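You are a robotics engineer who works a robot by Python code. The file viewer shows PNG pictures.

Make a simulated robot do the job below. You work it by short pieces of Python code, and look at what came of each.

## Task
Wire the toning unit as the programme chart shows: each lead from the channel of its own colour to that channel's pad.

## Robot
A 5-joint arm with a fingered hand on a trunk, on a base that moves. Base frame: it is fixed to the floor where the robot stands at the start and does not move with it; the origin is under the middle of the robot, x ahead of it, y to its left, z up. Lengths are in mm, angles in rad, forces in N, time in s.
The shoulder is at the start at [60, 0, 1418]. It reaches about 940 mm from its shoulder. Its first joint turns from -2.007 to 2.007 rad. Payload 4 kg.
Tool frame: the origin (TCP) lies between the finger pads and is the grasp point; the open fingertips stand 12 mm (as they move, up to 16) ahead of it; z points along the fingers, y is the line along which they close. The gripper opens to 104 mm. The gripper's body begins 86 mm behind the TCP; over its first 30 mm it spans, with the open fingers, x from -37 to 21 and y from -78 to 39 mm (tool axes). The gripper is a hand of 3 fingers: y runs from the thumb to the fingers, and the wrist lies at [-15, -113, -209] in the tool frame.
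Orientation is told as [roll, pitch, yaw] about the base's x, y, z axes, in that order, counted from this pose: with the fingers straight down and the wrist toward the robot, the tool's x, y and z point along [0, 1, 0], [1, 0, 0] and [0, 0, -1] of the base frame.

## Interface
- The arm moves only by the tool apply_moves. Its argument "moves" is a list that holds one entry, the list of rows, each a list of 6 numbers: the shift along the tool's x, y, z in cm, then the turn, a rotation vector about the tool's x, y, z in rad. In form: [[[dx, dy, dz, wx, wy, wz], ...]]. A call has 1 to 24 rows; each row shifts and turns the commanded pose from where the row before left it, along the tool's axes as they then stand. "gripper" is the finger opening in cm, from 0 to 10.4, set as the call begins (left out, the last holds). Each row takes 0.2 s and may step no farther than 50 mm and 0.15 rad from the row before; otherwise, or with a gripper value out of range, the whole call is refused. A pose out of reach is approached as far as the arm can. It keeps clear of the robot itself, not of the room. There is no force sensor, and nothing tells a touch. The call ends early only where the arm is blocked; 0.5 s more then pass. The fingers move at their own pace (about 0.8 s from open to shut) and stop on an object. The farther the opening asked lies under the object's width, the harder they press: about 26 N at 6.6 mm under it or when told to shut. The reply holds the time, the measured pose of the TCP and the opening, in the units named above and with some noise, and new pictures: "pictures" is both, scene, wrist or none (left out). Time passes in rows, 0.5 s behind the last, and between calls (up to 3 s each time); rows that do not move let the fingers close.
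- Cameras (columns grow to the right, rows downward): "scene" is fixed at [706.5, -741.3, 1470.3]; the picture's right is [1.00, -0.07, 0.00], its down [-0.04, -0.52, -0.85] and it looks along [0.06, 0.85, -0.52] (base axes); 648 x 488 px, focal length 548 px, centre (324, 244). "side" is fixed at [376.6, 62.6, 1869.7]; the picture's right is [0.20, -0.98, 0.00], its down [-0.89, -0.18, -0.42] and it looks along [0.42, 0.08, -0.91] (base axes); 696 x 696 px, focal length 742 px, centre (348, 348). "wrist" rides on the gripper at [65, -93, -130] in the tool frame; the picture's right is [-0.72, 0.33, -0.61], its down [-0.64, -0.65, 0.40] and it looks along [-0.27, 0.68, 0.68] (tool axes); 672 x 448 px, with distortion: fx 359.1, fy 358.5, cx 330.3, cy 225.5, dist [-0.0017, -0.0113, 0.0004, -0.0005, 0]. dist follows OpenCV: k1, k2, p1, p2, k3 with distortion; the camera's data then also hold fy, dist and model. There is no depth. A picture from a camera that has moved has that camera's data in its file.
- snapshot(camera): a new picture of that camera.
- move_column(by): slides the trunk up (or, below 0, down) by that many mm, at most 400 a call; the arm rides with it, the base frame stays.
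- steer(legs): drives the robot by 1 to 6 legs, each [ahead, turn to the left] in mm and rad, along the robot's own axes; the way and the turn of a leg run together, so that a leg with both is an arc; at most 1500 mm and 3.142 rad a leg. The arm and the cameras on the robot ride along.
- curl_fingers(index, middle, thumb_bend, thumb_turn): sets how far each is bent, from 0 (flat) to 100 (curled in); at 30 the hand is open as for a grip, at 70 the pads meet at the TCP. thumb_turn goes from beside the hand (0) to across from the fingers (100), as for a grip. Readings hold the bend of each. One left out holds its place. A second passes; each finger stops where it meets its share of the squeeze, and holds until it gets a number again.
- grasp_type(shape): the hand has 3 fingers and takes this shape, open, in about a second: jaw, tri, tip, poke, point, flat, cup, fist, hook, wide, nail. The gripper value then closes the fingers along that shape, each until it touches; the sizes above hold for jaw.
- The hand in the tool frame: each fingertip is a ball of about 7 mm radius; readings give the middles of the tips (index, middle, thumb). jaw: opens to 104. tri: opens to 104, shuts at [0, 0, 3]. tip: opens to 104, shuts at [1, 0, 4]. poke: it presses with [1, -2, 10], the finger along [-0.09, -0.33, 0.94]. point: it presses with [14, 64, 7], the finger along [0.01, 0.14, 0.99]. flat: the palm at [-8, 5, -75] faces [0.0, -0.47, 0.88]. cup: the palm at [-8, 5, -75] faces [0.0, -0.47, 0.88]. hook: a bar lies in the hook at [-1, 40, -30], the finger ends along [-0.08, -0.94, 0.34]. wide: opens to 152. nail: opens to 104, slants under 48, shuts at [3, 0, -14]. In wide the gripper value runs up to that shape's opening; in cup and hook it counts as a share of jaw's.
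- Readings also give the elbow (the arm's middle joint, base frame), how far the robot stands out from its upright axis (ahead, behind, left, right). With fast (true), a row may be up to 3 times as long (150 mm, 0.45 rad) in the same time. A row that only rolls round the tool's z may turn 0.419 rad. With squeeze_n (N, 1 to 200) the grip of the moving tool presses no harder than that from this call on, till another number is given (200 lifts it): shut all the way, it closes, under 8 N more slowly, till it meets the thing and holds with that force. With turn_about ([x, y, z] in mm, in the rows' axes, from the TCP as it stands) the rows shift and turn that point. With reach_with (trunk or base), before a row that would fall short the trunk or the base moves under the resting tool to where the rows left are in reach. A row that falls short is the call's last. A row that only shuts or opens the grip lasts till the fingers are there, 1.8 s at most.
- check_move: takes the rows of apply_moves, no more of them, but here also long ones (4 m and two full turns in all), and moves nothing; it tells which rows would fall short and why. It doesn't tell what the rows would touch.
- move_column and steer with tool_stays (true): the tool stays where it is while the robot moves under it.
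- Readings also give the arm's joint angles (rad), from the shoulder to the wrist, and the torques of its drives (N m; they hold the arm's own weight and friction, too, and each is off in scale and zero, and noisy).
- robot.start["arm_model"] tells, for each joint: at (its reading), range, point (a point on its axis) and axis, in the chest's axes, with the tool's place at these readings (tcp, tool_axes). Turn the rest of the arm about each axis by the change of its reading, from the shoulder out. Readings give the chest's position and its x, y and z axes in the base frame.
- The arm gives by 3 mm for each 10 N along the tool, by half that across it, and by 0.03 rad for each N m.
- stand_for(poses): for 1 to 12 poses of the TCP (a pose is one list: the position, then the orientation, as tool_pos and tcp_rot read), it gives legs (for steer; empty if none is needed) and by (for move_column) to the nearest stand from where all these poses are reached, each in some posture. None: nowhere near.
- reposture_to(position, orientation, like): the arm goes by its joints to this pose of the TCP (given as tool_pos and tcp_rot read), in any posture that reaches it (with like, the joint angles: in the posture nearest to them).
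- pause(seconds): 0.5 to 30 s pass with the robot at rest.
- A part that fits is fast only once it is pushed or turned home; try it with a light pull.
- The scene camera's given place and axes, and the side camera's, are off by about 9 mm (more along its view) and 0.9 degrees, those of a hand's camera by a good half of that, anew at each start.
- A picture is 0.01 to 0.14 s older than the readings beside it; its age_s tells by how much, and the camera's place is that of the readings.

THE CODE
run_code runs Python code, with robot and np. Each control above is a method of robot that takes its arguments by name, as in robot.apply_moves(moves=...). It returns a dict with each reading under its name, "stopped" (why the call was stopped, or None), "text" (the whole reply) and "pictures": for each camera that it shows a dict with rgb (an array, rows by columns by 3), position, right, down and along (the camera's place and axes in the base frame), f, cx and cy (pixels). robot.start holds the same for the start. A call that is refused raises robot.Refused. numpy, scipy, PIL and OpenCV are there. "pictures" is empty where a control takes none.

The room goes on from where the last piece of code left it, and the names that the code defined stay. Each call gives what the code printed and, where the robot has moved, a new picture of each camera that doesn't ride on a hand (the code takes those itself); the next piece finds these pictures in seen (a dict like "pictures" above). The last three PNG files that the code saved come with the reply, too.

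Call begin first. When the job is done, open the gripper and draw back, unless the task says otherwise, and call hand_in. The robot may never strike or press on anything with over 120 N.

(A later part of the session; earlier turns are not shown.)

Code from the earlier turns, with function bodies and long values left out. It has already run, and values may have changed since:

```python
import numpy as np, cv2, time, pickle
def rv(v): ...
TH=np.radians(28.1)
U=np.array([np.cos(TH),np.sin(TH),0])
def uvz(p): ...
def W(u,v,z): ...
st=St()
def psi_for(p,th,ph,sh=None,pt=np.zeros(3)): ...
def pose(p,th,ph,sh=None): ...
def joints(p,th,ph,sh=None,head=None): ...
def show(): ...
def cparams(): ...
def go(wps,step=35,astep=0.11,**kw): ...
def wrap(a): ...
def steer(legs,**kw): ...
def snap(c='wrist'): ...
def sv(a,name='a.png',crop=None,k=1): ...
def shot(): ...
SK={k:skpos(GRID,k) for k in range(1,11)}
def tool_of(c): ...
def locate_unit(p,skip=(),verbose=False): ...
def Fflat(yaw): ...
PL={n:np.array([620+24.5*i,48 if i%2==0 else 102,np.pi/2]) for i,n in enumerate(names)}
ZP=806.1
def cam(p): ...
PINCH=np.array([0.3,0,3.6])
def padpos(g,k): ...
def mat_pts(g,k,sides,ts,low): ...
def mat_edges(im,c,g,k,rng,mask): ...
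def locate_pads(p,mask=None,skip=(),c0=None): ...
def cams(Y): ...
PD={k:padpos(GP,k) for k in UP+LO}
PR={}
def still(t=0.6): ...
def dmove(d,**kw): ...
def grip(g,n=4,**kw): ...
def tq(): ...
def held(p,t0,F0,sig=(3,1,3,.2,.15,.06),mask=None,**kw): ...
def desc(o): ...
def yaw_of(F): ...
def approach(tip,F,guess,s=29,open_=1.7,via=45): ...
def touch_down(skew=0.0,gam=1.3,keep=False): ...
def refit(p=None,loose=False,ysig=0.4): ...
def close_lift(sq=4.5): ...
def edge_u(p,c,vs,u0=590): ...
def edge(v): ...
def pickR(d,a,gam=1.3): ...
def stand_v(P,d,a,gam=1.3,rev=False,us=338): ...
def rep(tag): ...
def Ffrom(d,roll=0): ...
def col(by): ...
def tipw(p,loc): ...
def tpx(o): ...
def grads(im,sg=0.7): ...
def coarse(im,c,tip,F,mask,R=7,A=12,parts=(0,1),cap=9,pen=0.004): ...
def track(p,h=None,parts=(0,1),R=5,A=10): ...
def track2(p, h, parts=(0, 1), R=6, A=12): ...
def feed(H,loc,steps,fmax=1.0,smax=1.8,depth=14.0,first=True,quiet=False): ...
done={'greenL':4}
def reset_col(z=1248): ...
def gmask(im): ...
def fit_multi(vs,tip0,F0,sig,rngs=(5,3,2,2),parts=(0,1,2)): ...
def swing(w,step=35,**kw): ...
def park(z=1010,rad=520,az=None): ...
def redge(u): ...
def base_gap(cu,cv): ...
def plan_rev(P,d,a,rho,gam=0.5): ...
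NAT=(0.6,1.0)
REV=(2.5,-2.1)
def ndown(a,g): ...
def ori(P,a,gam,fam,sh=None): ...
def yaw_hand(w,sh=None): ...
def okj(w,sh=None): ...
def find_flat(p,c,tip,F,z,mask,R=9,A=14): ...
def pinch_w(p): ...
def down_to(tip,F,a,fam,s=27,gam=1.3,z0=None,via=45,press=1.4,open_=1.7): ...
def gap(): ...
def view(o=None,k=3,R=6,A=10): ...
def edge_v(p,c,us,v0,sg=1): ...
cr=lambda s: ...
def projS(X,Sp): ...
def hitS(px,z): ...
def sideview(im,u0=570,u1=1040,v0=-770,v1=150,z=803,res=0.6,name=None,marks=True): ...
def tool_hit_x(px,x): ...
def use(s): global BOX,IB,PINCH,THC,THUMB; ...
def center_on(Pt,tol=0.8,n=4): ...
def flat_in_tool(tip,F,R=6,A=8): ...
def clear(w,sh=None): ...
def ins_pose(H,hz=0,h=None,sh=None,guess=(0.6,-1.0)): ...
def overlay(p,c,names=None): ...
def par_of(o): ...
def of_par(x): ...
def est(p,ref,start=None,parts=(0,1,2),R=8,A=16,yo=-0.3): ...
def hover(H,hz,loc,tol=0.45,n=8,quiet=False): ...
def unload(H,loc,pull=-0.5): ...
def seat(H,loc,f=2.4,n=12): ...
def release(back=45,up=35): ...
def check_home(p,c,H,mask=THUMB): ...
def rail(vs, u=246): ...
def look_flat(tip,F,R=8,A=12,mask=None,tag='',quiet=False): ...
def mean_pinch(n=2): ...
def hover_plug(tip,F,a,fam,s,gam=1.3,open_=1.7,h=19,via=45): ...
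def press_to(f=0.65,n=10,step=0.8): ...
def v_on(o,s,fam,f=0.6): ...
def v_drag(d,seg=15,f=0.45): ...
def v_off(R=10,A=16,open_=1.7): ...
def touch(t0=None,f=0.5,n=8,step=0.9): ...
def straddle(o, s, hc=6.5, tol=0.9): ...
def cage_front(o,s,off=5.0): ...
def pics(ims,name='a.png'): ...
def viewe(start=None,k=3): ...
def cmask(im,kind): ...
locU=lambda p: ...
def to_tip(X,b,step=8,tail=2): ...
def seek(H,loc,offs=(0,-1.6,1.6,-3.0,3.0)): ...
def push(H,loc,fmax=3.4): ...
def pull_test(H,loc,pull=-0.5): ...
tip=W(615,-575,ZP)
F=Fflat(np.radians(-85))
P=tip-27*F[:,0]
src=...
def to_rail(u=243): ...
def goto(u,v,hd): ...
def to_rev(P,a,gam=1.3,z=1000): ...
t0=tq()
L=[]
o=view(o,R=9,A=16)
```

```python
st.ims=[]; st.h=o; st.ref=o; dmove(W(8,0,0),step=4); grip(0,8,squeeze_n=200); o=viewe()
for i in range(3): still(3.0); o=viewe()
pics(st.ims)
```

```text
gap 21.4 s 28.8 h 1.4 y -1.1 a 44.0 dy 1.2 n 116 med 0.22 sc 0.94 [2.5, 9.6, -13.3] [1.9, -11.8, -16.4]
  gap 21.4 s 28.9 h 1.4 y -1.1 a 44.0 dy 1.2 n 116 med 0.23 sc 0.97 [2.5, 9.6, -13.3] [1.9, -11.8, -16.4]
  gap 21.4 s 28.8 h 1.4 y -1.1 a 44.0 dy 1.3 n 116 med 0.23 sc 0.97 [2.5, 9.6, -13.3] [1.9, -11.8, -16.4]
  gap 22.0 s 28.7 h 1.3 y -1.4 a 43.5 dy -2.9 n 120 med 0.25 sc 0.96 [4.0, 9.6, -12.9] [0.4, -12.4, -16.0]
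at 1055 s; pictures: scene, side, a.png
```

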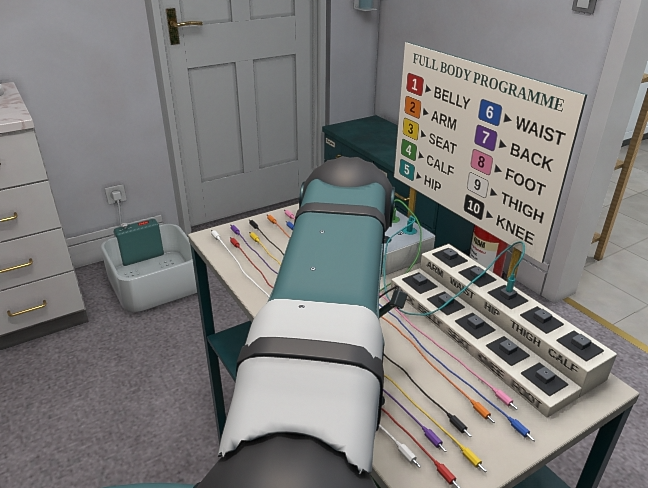

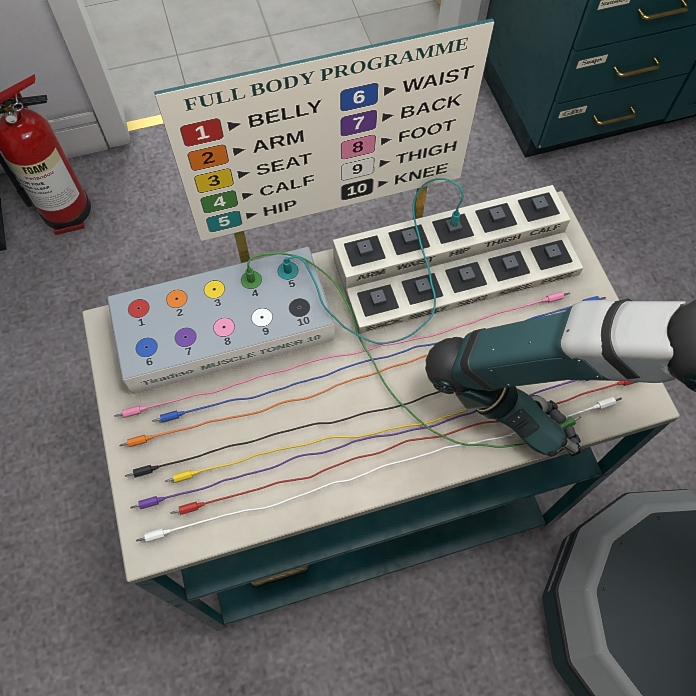

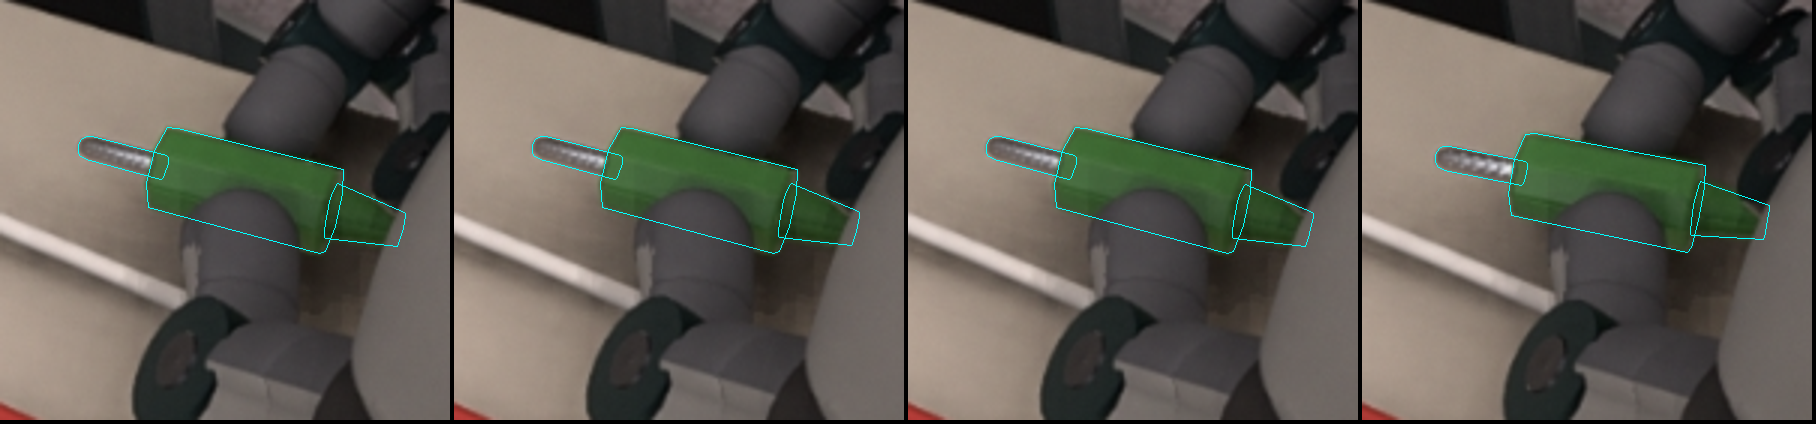

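```python
st.ims=[]
for i in range(8): still(2.5); o=viewe()
pics(st.ims[::2])
```

```text
gap 21.7 s 29.2 h 1.1 y -1.2 a 44.0 dy 0.2 n 118 med 0.17 sc 0.95 [4.0, 9.6, -12.9] [2.9, -12.1, -14.4]
  gap 21.7 s 29.2 h 1.1 y -1.2 a 44.0 dy 0.2 n 119 med 0.15 sc 0.97 [4.0, 9.6, -12.9] [2.9, -12.1, -14.4]
  gap 21.7 s 29.2 h 1.1 y -1.2 a 44.0 dy 0.2 n 116 med 0.17 sc 0.97 [4.0, 9.6, -12.9] [2.9, -12.1, -14.4]
  gap 21.7 s 29.2 h 1.1 y -1.2 a 44.0 dy 0.2 n 118 med 0.17 sc 0.98 [4.0, 9.6, -12.9] [2.9, -12.1, -14.4]
  gap 21.7 s 29.2 h 1.1 y -1.2 a 44.0 dy 0.2 n 117 med 0.17 sc 0.97 [4.0, 9.6, -12.9] [2.9, -12.1, -14.4]
  gap 21.7 s 29.2 h 1.1 y -1.2 a 44.1 dy 0.2 n 117 med 0.16 sc 0.97 [4.0, 9.6, -12.9] [2.9, -12.1, -14.4]
  gap 21.7 s 29.2 h 1.1 y -1.2 a 44.0 dy 0.2 n 116 med 0.17 sc 0.97 [4.0, 9.6, -12.9] [2.9, -12.1, -14.4]
  gap 21.7 s 29.2 h 1.1 y -1.2 a 44.0 dy 0.2 n 118 med 0.16 sc 0.97 [4.0, 9.6, -12.9] [2.9, -12.1, -14.4]
at 1075 s; pictures: scene, side, a.png
```

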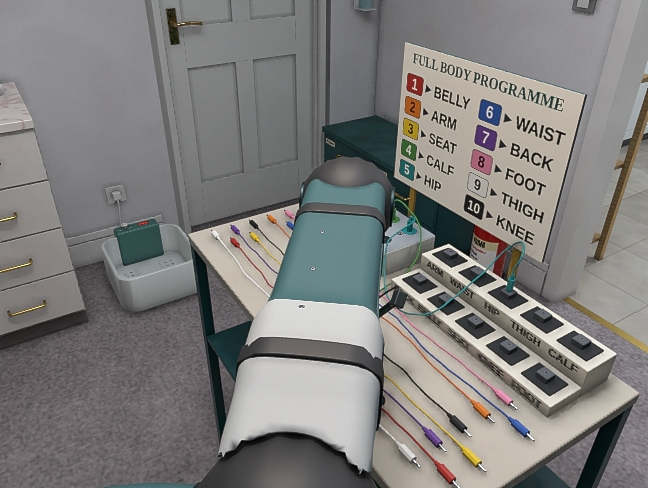

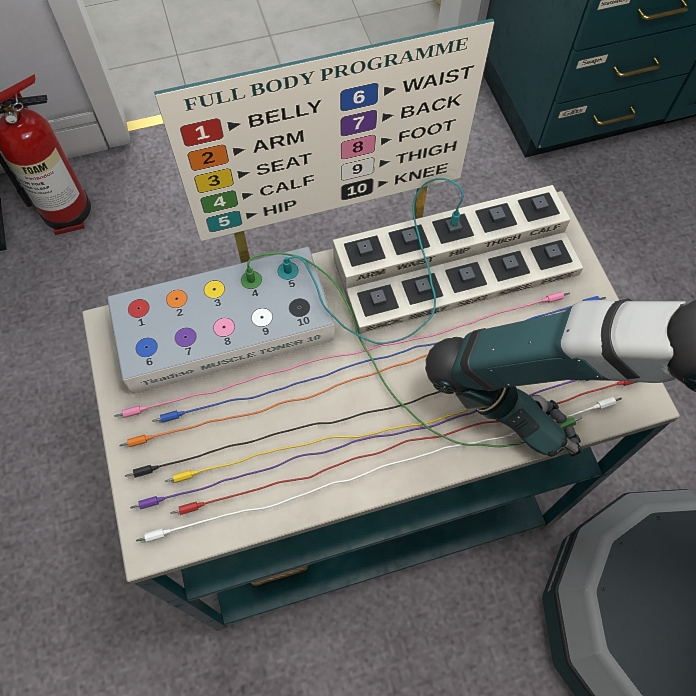

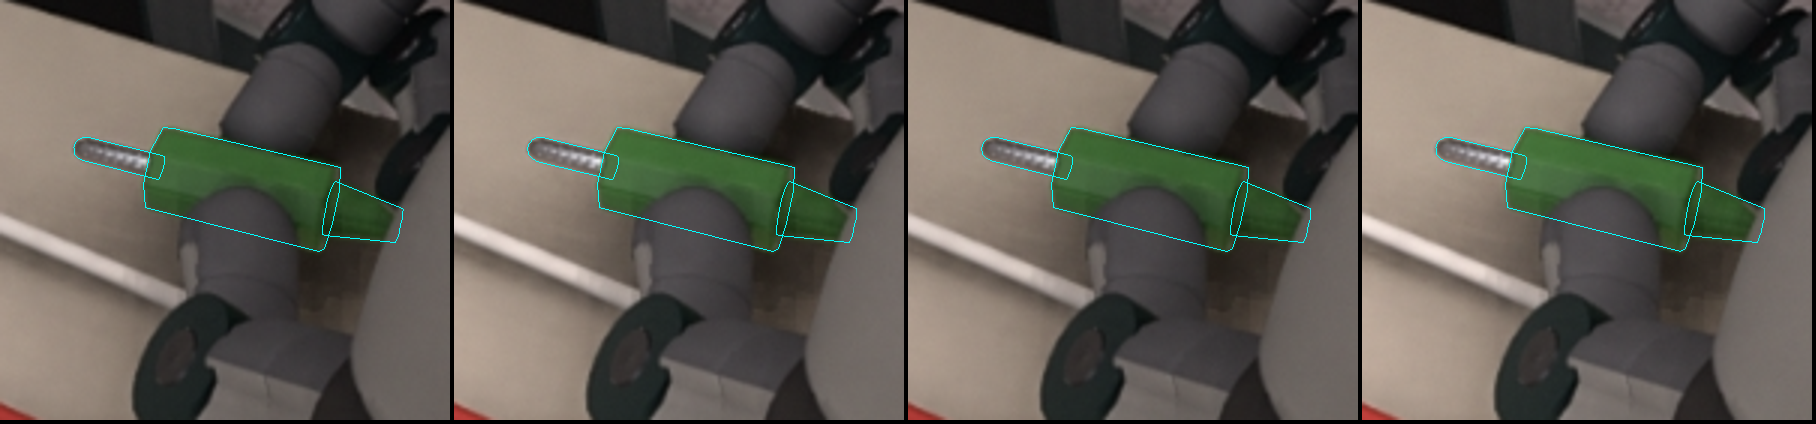

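```python
st.ref=st.h; H=PD['CALF']; w=ins_pose(H,-14); print(np.degrees(w[1:]),okj(w),joints(*w)['D'],clear(w))
_,th,ph,_=cparams()
wp=[(st.cp+W(15,10,70),th,ph),(W(700,-540,970),2.0,-1.9),(W(770,-570,990),1.3,-1.5),(W(850,-600,980),w[1],w[2])]
print([okj(x) for x in wp]); go(wp,step=14,astep=0.07,tail=2); st.ims=[]; o=viewe()
if o['sc']>0.7:
    go([ins_pose(H+W(-40,10,55)),ins_pose(H,30)],step=10,tail=2); o=viewe()
pics(st.ims); sv(o['img'],'b.png',k=1.5)
```

```text
[ 33.81 -60.  ] True 509.2467141133316 umax 1014 zmin body 928 cam [ 824. -665.  926.] wrist [ 811. -684. 1040.]
[np.True_, np.True_, np.True_, np.True_]
  gap 21.7 s 29.5 h 1.3 y -1.1 a 43.6 dy -0.4 n 120 med 0.28 sc 0.91 [4.0, 9.6, -12.9] [2.9, -12.1, -14.4]
  gap 21.7 s 29.4 h 1.2 y -1.2 a 43.5 dy -0.4 n 114 med 0.20 sc 0.93 [4.0, 9.6, -12.9] [2.9, -12.1, -14.4]
at 1088 s; pictures: scene, side, a.png, b.png
```

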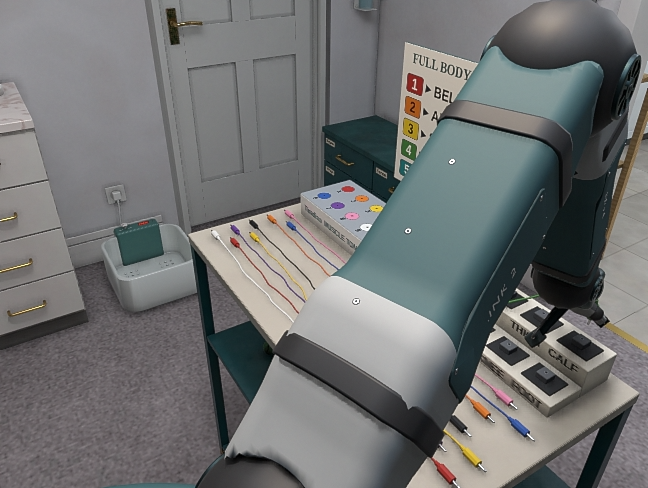

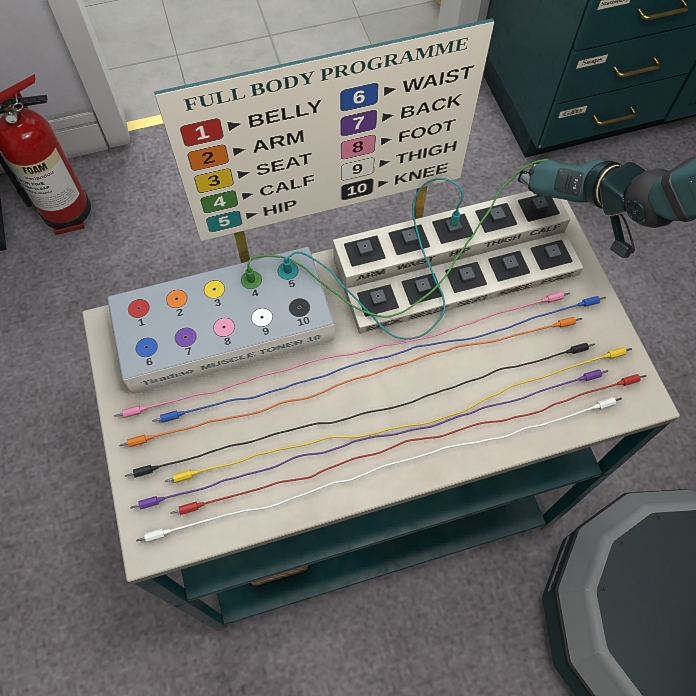

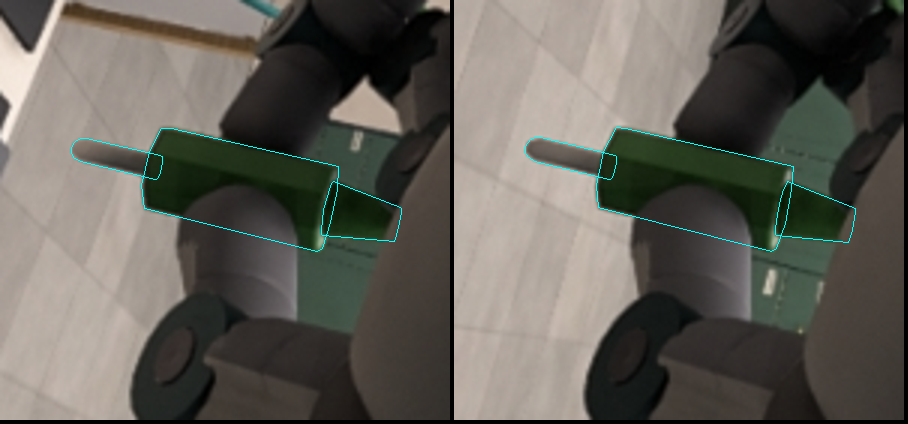

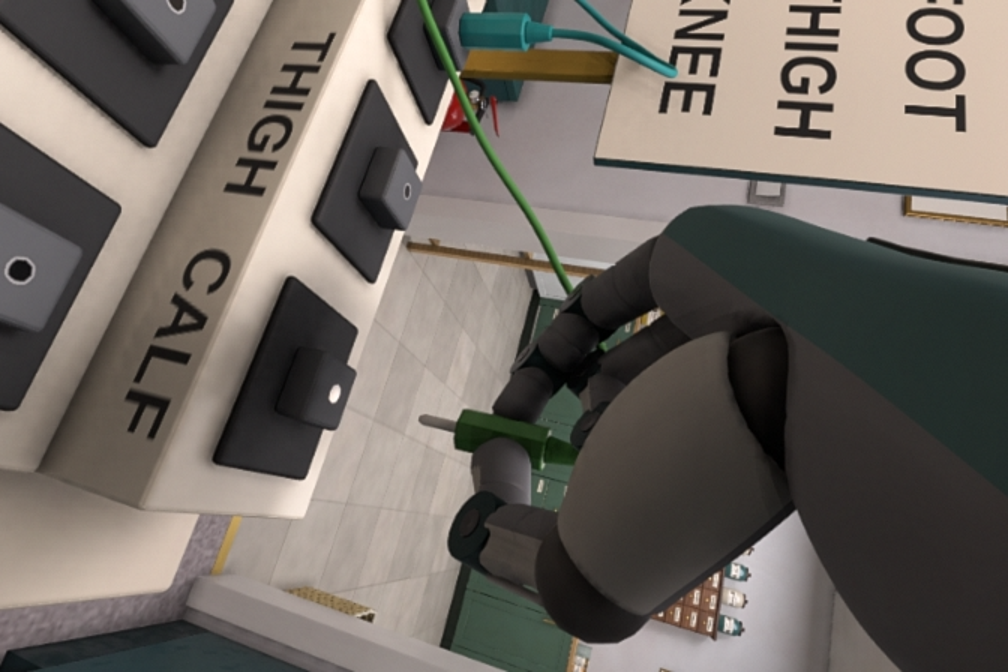

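```python
p=shot(); c=locate_pads(p)[0]; b=tool_of(c)[0]-st.cp; to_tip(H+[0,0,8],b)
off=seek(H,locate_pads)
if off is not None: ok=push(H,locate_pads)
pics(st.ims)
```

```text
err [ 0.89 -1.46 -3.97] 163 tilt 0.7 tip [23.11 -1.29  6.89] s 29.5 h 1.3 y -1.2 a 43.5 dy -0.2 n 115 med 0.20 sc 0.94
 err [1.18 0.2  0.17] 164 tilt 2.4 tip [23.7  -1.94  6.18] s 29.4 h 1.2 y -1.3 a 41.9 dy -1.3 n 119 med 0.23 sc 0.91
 err [-0.64  1.15  0.2 ] 164 tilt 1.2 tip [23.33 -1.54  6.61] s 29.4 h 1.2 y -1.2 a 42.9 dy -0.6 n 117 med 0.23 sc 0.91
 err [-0.45  0.33 -0.72] 163 tilt 0.4 tip [22.98 -1.17  7.01] s 29.5 h 1.3 y -1.2 a 43.8 dy 0.1 n 115 med 0.21 sc 0.92
 err [ 0.08 -1.15 -0.54] 163 tilt 0.6 tip [23.09 -1.28  6.9 ] s 29.5 h 1.3 y -1.2 a 43.6 dy -0.2 n 115 med 0.19 sc 0.91
 err [-0.26  0.25 -0.39] 162 tilt 0.6 tip [23.09 -1.28  6.89] s 29.5 h 1.3 y -1.2 a 43.5 dy -0.2 n 114 med 0.21 sc 0.91
off 0.0: depth 3.1 force 0.56 slip [ 0.2 -0.3  0.7] steps 5
push 4.0/0.5 5.1/0.6 5.6/0.8 7.1/0.4 8.4/0.6 8.4/0.7 8.9/0.9 9.7/1.1 9.7/1.3 10.1/1.6 10.5/1.7 11.6/1.5 12.9/1.6 14.4/1.5 15.4/1.3 15.6/1.5 15.7/2.0 15.8/2.3 16.0/2.5 slip [ 0.2 -0.4  0.7] xy [-0.3  0.6]
at 1108 s; pictures: scene, side, a.png
```

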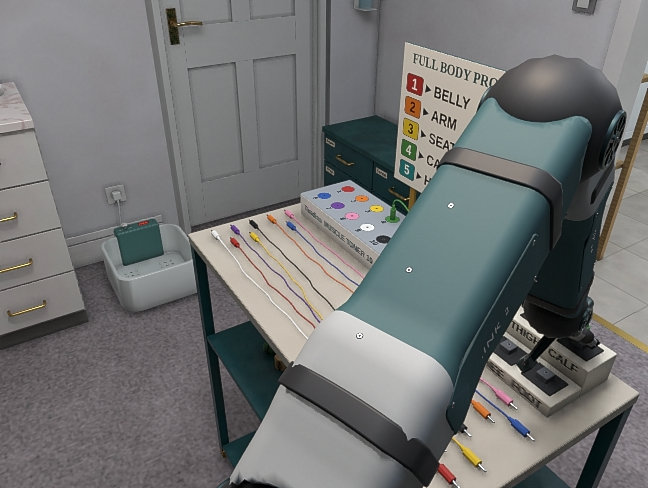

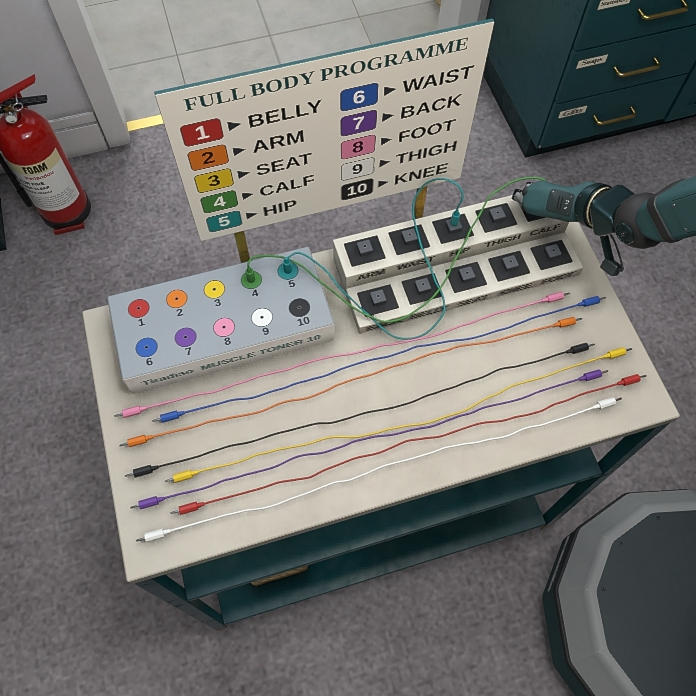

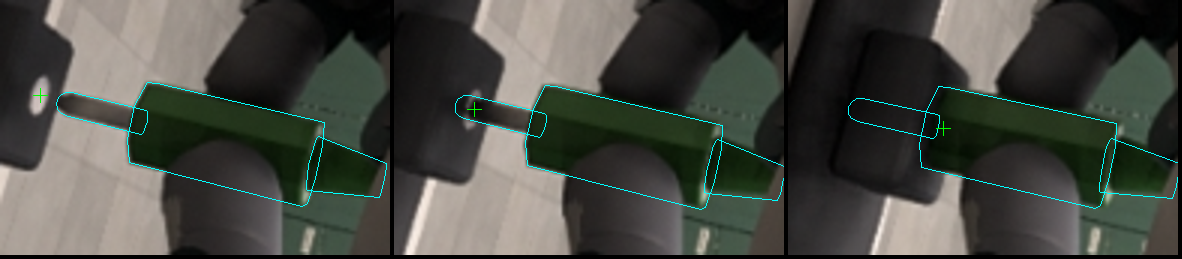

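```python
def finish(H,loc,**kw):
    if not pull_test(H,loc): return False
    p0=release(**kw); p=shot(); st.ims=[check_home(p0,loc(p0)[0],H),check_home(p,loc(p)[0],H)]; return True
print(finish(H,locate_pads)); pics(st.ims); done['greenR']='CALF'
_,th,ph,_=cparams(); go([(st.cp+W(-70,0,70),th,ph)]); park(z=1050,az=TH+np.radians(0))
im=snap('side'); sideview(im,570,1040,-770,150,z=803,res=0.6,name='b.png')
```

```text
pull -1.21 hand depth 13.5 171
depth 14.2 tilt 2.4 n 89 med 0.32
depth 13.9 tilt 0.5 n 61 med 0.07
True
at 1125 s; pictures: scene, side, a.png, b.png
```

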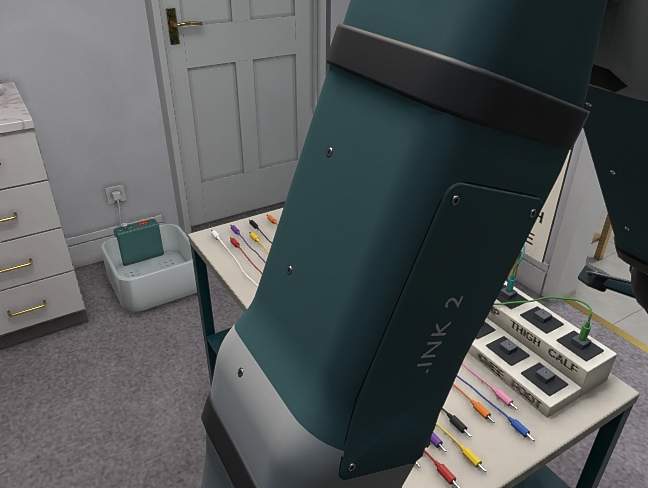

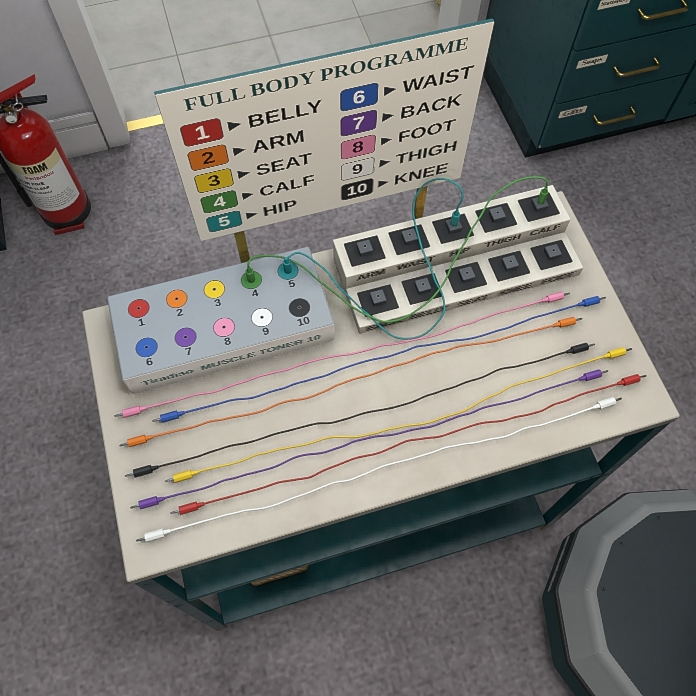

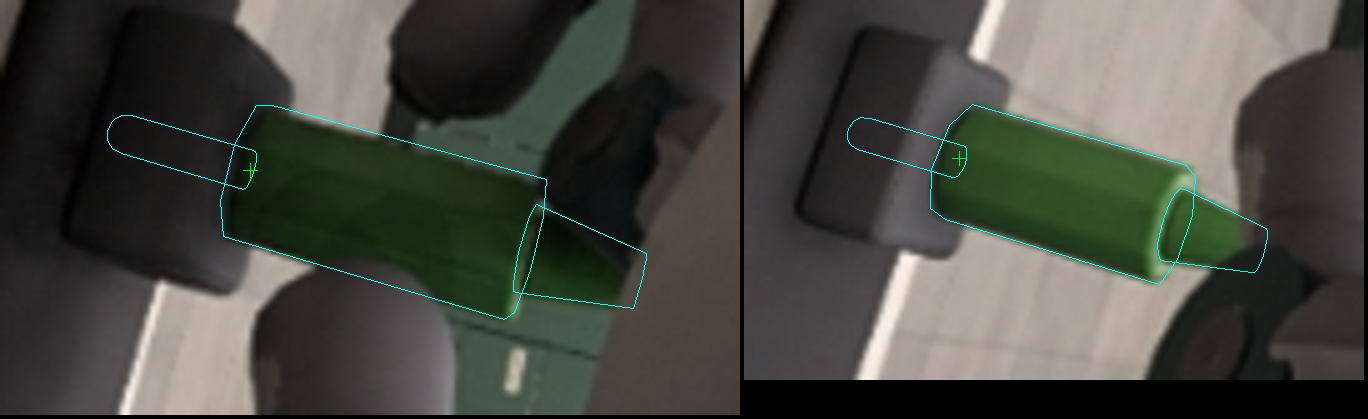

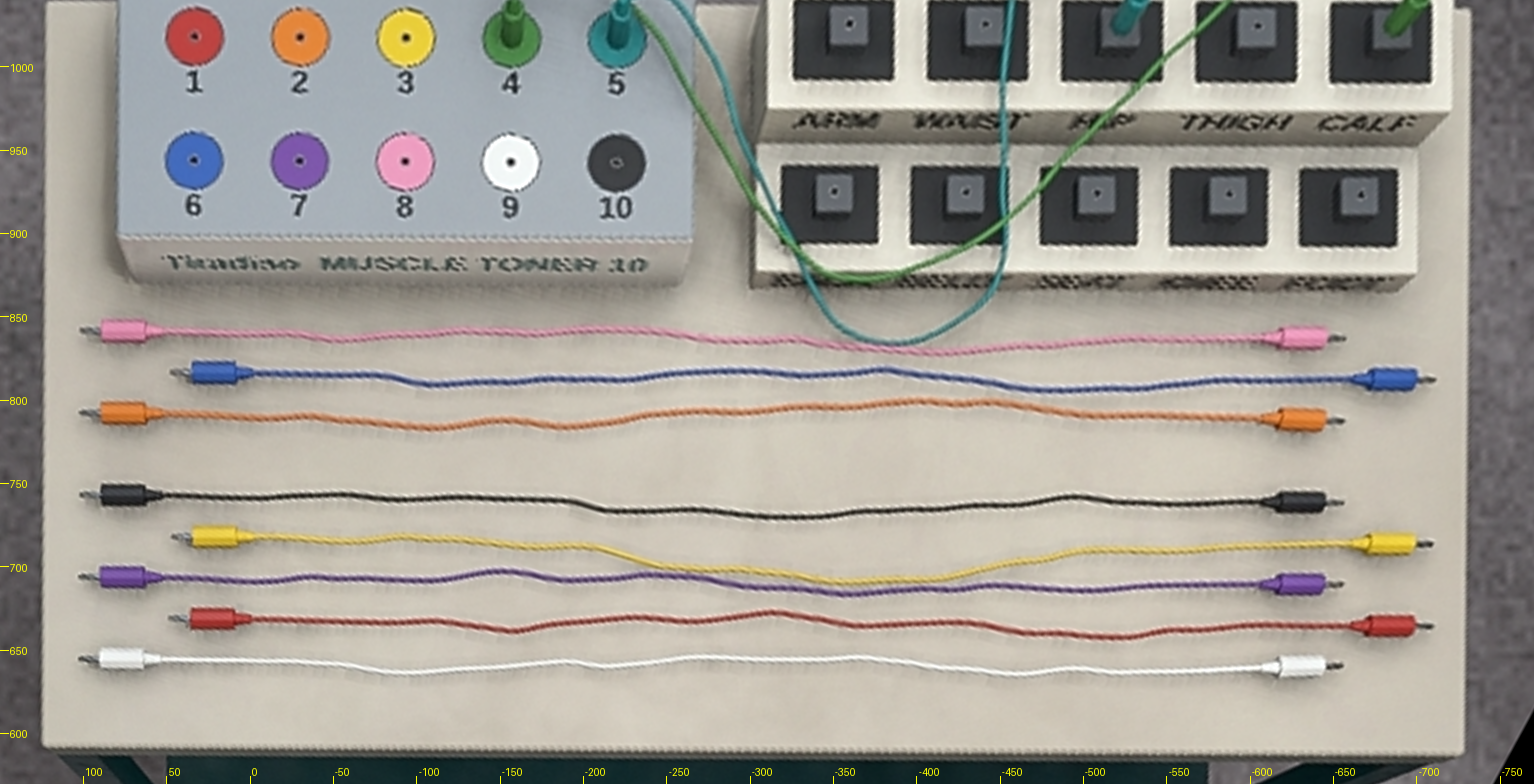

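```python
for n,px,x in (('IP',(310,353),11),('MP',(390,393),0),('meta',(460,320),-2),('base',(507,260),-5),('DIP',(357,230),11),('PIP',(381,193),12),('MCP',(460,167),5),('midDIP',(385,283),0)):
    print(n,tool_hit_x(px,x).round())
src='''
CAP={'nail':[((2,-12,-15),(2,-36,-26),7.5),((2,-36,-26),(2,-36,-26),10.5),((2,-36,-26),(0,-44,-52),9.5),((0,-44,-52),(-5,-42,-90),17),
 ((3,10,-13),(3,27,-23),7.5),((3,27,-23),(4,36,-42),9.5),((4,36,-42),(5,28,-80),11),((-9,12,-38),(-10,30,-50),9.5),((-8,-40,-100),(-8,15,-100),28),((65,-93,-130),(65,-93,-130),22)]}
def hand_gap(w,obst,sh=None,spread=0):
    P,R=pose(*w,sh=sh); best=(1e9,)
    for i,(a,b,r) in enumerate(CAP['nail']):
        for t in np.linspace(0,1,6):
            q=np.array(a)*(1-t)+np.array(b)*t; q=q+[0,spread*np.sign(q[1])*max(0,min(1,(q[2]+100)/80)),0]; X=P+R@q
            for nm,H in obst.items():
                dh=np.hypot(*(X-H)[:2]); dz=X[2]-H[2]
                d=min(np.hypot(max(dh-6.3,0),max(dz-26,0)),np.hypot(max(dh-3,0),max(dz-37,0)))-r
                if d<best[0]: best=(round(float(d),1),nm,i)
    return best
'''
open('lib29.py','w').write(src); exec(src)
hN=dict(zip(('tip','F'),of_par([29,1.2,-1.2,44,0,0])))
for k,ob in ((3,(4,9,10,7)),(2,(3,7,9)),(2,(3,1,7)),(8,(7,9,3,2)),(10,(9,5,4)),(1,(2,7)),(6,(7,1))):
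    out=[]
    for psi in (-45,-20,0,10,20,30,40,50,60):
        H_=SK[k]; sh=H_-700*(rv([0,0,np.radians(psi)])@U); sh[2]=1150; w=ins_pose(H_,-14,h=hN,sh=sh)
        out.append('%d:%s'%(np.degrees(psi_for(w[0],w[1],w[2],sh)-TH),hand_gap(w,{j:SK[j] for j in ob},sh,spread=6)[:2]))
    print(k,ob,' '.join(out))
```

```text
IP [ 11. -38. -25.]
MP [  0. -49. -55.]
meta [ -2. -29. -74.]
base [ -5. -10. -86.]
DIP [ 11.  26. -23.]
PIP [ 12.  46. -33.]
MCP [  5.  40. -73.]
midDIP [  0.  -4. -40.]
3 (4, 9, 10, 7) -43:(19.9, 7) -18:(24.0, 7) 1:(28.3, 7) 11:(23.4, 9) 21:(19.8, 9) 31:(13.4, 4) 41:(7.2, 4) 51:(2.9, 4) 61:(-2.9, 4)
2 (3, 7, 9) -43:(14.3, 7) -18:(-1.4, 7) 1:(3.0, 7) 11:(9.2, 7) 21:(16.7, 7) 31:(13.4, 3) 41:(7.2, 3) 51:(2.9, 3) 61:(-2.9, 3)
2 (3, 1, 7) -43:(14.3, 7) -18:(-1.4, 7) 1:(-1.1, 1) 11:(-2.1, 1) 21:(-1.0, 1) 31:(2.6, 1) 41:(7.2, 3) 51:(2.9, 3) 61:(-2.9, 3)
8 (7, 9, 3, 2) -43:(17.3, 7) -18:(8.0, 7) 1:(-1.1, 7) 11:(-2.1, 7) 21:(-1.0, 7) 31:(2.6, 7) 41:(7.2, 9) 51:(2.9, 9) 61:(-2.9, 9)
10 (9, 5, 4) -43:(17.3, 9) -18:(8.0, 9) 1:(-1.1, 9) 11:(-2.1, 9) 21:(-1.0, 9) 31:(2.6, 9) 41:(8.4, 9) 51:(13.1, 9) 61:(17.7, 9)
1 (2, 7) -43:(49.2, 2) -18:(42.3, 7) 1:(29.3, 7) 11:(23.4, 7) 21:(19.8, 7) 31:(13.4, 2) 41:(7.2, 2) 51:(2.9, 2) 61:(-2.9, 2)
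6 (7, 1) -43:(19.9, 1) -18:(32.0, 1) 1:(34.7, 7) 11:(27.5, 7) 21:(20.3, 7) 31:(13.4, 7) 41:(7.2, 7) 51:(2.9, 7) 61:(-2.9, 7)
at 1125 s; pictures: none, as the robot has not moved
```

```python
src='''
def pick(tip,F,fam,a=45,s=27,gam=0.0,open_=1.8,via=45,R=12):
    st.ims=[]; o=hover_plug(tip,F,a,fam,s=s,gam=gam,open_=open_,h=18,via=via)
    if o is None or o['sc']<0.62 or o['med']>0.5: print('not found'); return False
    sk=np.degrees(wrap(yaw_of(o['F'])-np.radians(yaw_hand((st.cp,)+tuple(cparams()[1:3])))))
    if abs(sk)>14: print('skew',sk); st.pk=o; return False
    o=straddle(o,s,hc=7.5)
    if o is None: return False
    t0=tq(); col(o['e'][2]+4.5); L=[]
    for i in range(9):
        col(-0.9); dt=(tq()-t0)[3]; L.append('%.1f/%.2f'%((st.p+st.R@PINCH)[2]-ZP,dt))
        if abs(dt)>0.7: break
    print('touch',' '.join(L)); st.ims=st.ims[:1]; o=look_flat(o['tip'],o['F'],R=6,A=12,tag='down'); st.ref=st.h; st.pk=o
    if o['sc']<0.6 or par_of(st.h)[1]>3.3: print('too high or lost'); return False
    grip(0,8,squeeze_n=5); col(3); col(6); o=viewe()
    if o['sc']<0.7 or gap()<20.5: print('no hold'); return False
    grip(0,8,squeeze_n=200); st.ref=st.h; still(3.0); o=viewe(); st.ref=st.h
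    return o['sc']>0.7 and gap()>19.5 and par_of(o)[1]<2.4
def lane(n,side):
    k=(PL if side=='L' else PR)[n]; return W(k[0],k[1],ZP),Fflat(k[2])
'''
open('lib30.py','w').write(src); exec(src)
tip,F=lane('white','L'); vs=stand_v(tip-27*F[:,0],F[:,0],45,0.5,us=246); print(uvz(tip),np.degrees(yaw_of(F)),vs)
to_rail(); rail(vs); reset_col(1170)
w=ori(tip-27*F[:,0]+[0,0,150],45,0,NAT); swing(w); print(pick(tip,F,NAT)); pics(st.ims)
```

```text
[644.5 102.  806.1] 90.00000000000001 -346.3481836372294
base [ 243.54 -938.76 1154.8 ] head 89.7 []
base [ 245.   -385.09 1156.5 ] head 89.9 []
base [ 245.43 -405.5  1154.7 ] head 89.9 []
skew -0.2 ok True
seen [644.7 103.1] yaw 89.5 s 30.1 h 16.2 y 11.2 a 45.0 dy 1.3 n 113 med 0.17 sc 0.82
touch 5.2/0.24 3.5/0.16 1.5/0.16 1.0/0.47 1.0/0.74
down [647.5 103.5] yaw 80.3 s 29.2 h 1.3 y -3.3 a 44.8 dy 9.8 n 121 med 0.15 sc 0.80
  gap 24.1 s 29.1 h 1.3 y -1.1 a 43.7 dy 4.2 n 118 med 0.26 sc 0.92 [2.7, 10.9, -12.8] [2.5, -13.2, -15.9]
  gap 21.7 s 29.0 h 1.1 y -1.4 a 43.0 dy -0.7 n 119 med 0.27 sc 0.94 [2.9, 9.3, -13.1] [2.5, -12.4, -16.2]
True
at 1153 s; pictures: scene, side, a.png
```

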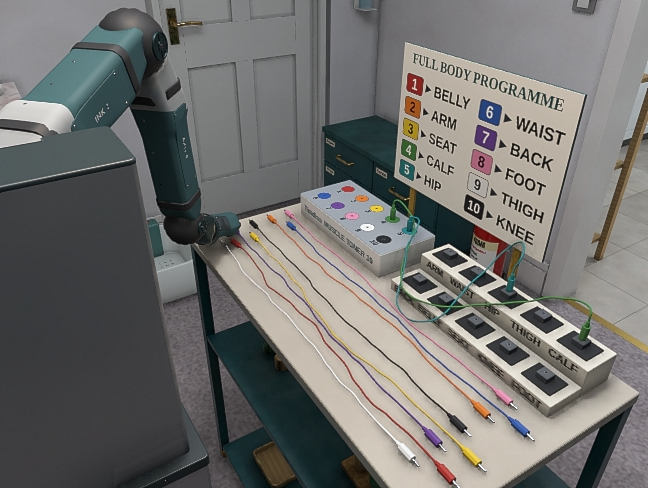

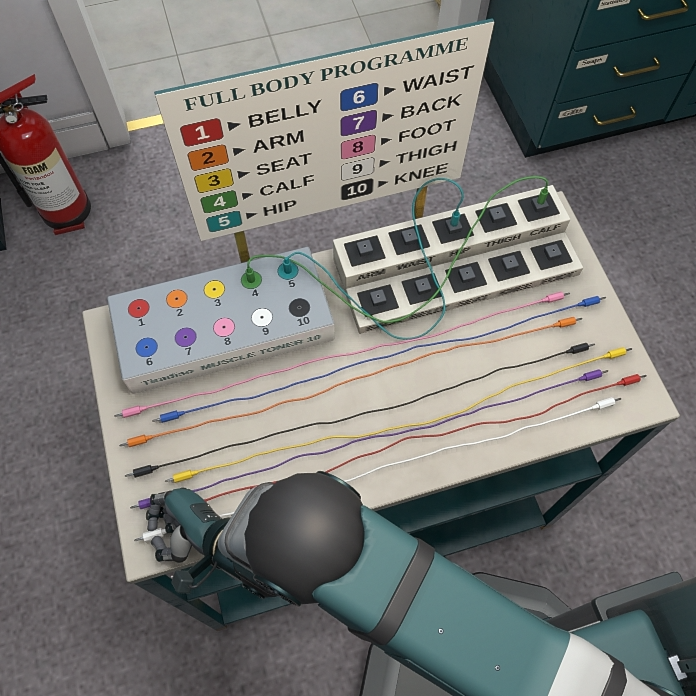

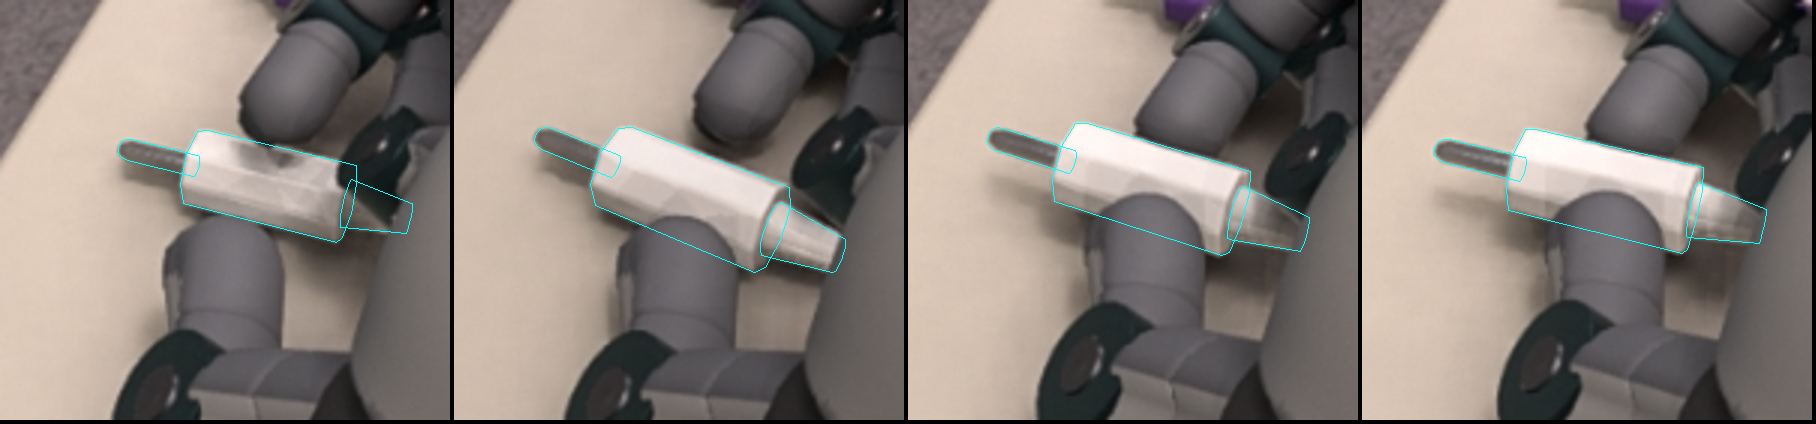

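```python
def sockH(k): return SK[k]+W(0.3,0.1,0)
def mk_loc():
    sk=tuple(v for v in done.values() if isinstance(v,int)); return lambda p: locate_unit(p,skip=sk)
def draw(dv,du=0,dz=14):
    dmove(W(du*0.3,np.sign(dv)*15,dz),step=8); dmove(W(du*0.7,dv-np.sign(dv)*15,0),step=12,tail=1)
draw(90,du=-8); st.ims=[]; o=viewe(); H=sockH(9); locU=mk_loc()
_,th,ph,_=cparams(); w=ins_pose(W(800,-110,965)); wp=[(st.cp+W(0,-50,100),th,ph),(W(690,20,990),0.75,0.0),w]; print([okj(x) for x in wp])
go(wp,step=16,astep=0.07,tail=2); o=viewe()
if o['sc']>0.7: go([ins_pose(H+W(-25,5,70)),ins_pose(H,30)],step=12,tail=2); o=viewe()
pics(st.ims); sv(o['img'],'b.png',k=1.5)
```

```text
gap 21.7 s 29.0 h 1.0 y -1.4 a 42.2 dy -1.3 n 120 med 0.21 sc 0.90 [2.9, 9.3, -13.1] [2.5, -12.4, -16.2]
[np.True_, np.True_, np.True_]
  gap 21.2 s 29.1 h 1.2 y -1.4 a 42.0 dy -3.5 n 123 med 0.31 sc 0.90 [2.9, 9.3, -13.1] [1.4, -11.9, -16.0]
  gap 21.2 s 29.0 h 1.1 y -1.7 a 40.4 dy -4.7 n 122 med 0.20 sc 0.92 [2.9, 9.3, -13.1] [1.4, -11.9, -16.0]
at 1167 s; pictures: scene, side, a.png, b.png
```

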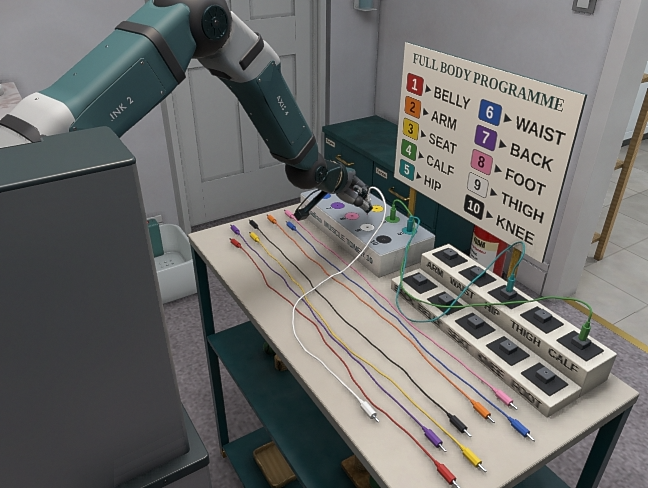

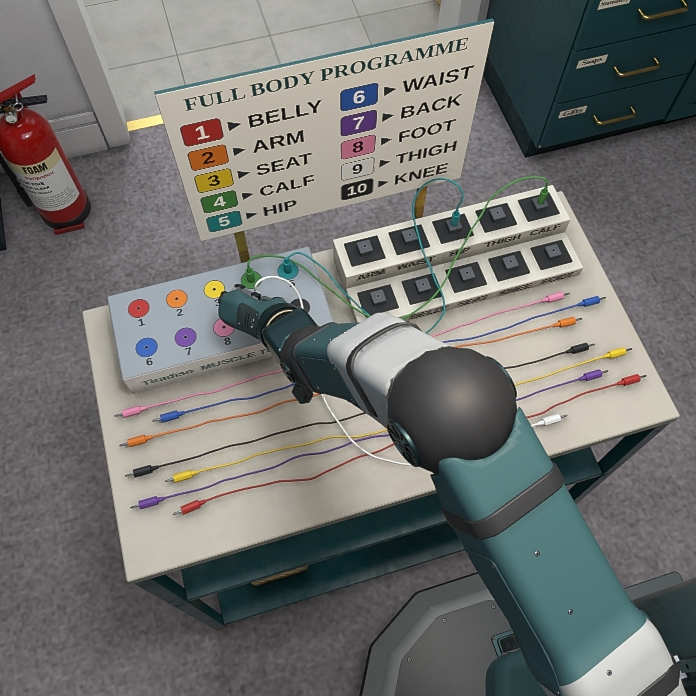

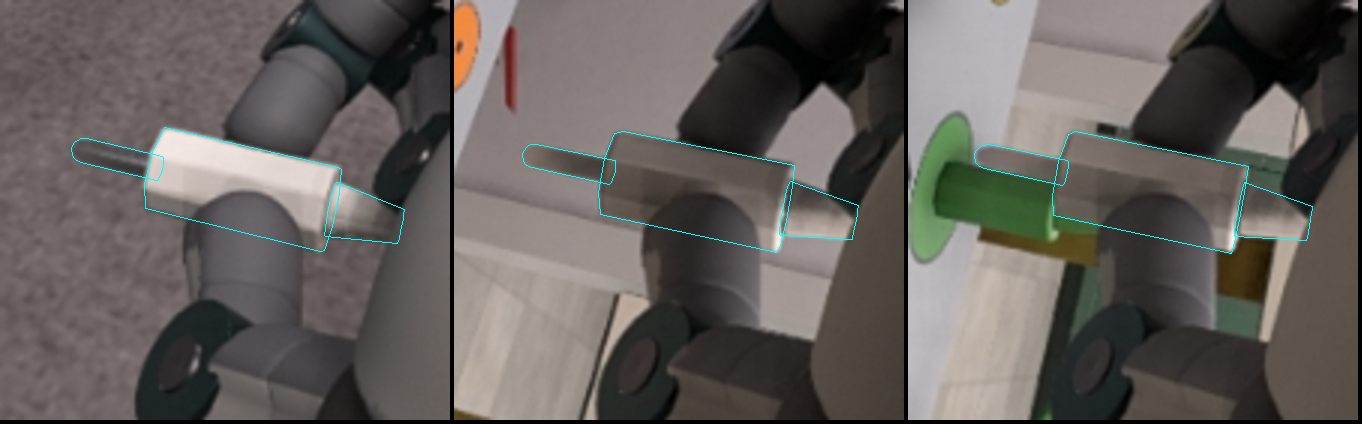

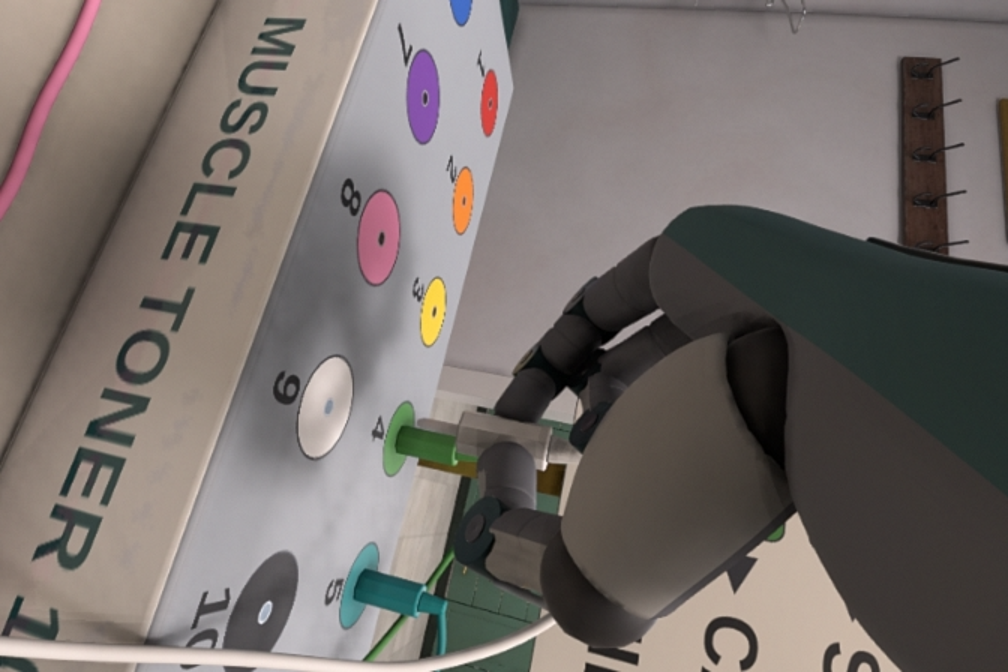

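```python
src='''
def insert(H,loc,**kw):
    p=shot(); c=loc(p)[0]; b=tool_of(c)[0]-st.cp; to_tip(H+[0,0,8],b); st.ims=[]
    off=seek(H,loc)
    if off is None: return False
    ims=st.ims
    if not push(H,loc): return False
    ims=st.ims
    ok=finish(H,loc,**kw); st.ims=ims[:1]+ims[-1:]+(st.ims if ok else []); return ok
'''
open('lib31.py','w').write(src); exec(src)
ok=insert(H,locU); print(ok); pics(st.ims)
```

```text
err [-1.19  0.03 -5.71] 7 tilt 0.6 tip [23.44 -3.68  5.5 ] s 28.9 h 1.3 y -1.5 a 40.9 dy -4.4 n 120 med 0.29 sc 0.92
 err [-0.89  0.32  1.25] 7 tilt 2.1 tip [23.2  -3.31  5.98] s 29.0 h 1.2 y -1.5 a 42.1 dy -3.5 n 121 med 0.29 sc 0.90
 err [ 0.36 -0.35  0.4 ] 7 tilt 1.9 tip [23.25 -3.36  5.94] s 29.0 h 1.2 y -1.6 a 42.0 dy -3.6 n 119 med 0.29 sc 0.90
 err [-0.85  0.22  0.62] 7 tilt 2.0 tip [23.22 -3.32  6.02] s 29.0 h 1.3 y -1.6 a 42.1 dy -3.5 n 117 med 0.28 sc 0.92
 err [-0.68  0.2   0.57] 7 tilt 2.0 tip [23.25 -3.38  5.93] s 29.0 h 1.2 y -1.6 a 42.1 dy -3.5 n 118 med 0.27 sc 0.92
 err [ 1.35  0.75 -0.47] 7 tilt 2.1 tip [23.18 -3.32  6.01] s 29.0 h 1.2 y -1.5 a 42.2 dy -3.5 n 117 med 0.26 sc 0.92
 err [ 0.07 -1.   -0.49] 7 tilt 2.0 tip [23.24 -3.23  5.95] s 29.0 h 1.2 y -1.5 a 42.0 dy -3.3 n 120 med 0.30 sc 0.91
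 err [-0.84 -1.07 -0.13] 7 tilt 2.4 tip [23.55 -2.81  5.74] s 29.1 h 0.9 y -1.4 a 41.9 dy -2.7 n 121 med 0.22 sc 0.90
no hover
False
Traceback (most recent call last):
  File "code140", line 12, in <module>
    ok=insert(H,locU); print(ok); pics(st.ims)
                                  ~~~~^^^^^^^^
  File "code119", line 5, in pics
    w=max(o_.shape[1] for o_ in out); I=Image.fromarray(np.vstack([np.pad(o_,((0,4),(0,w-o_.shape[1]),(0,0))) for o_ in out]))
ValueError: max() iterable argument is empty
at 1174 s; pictures: scene, side
```

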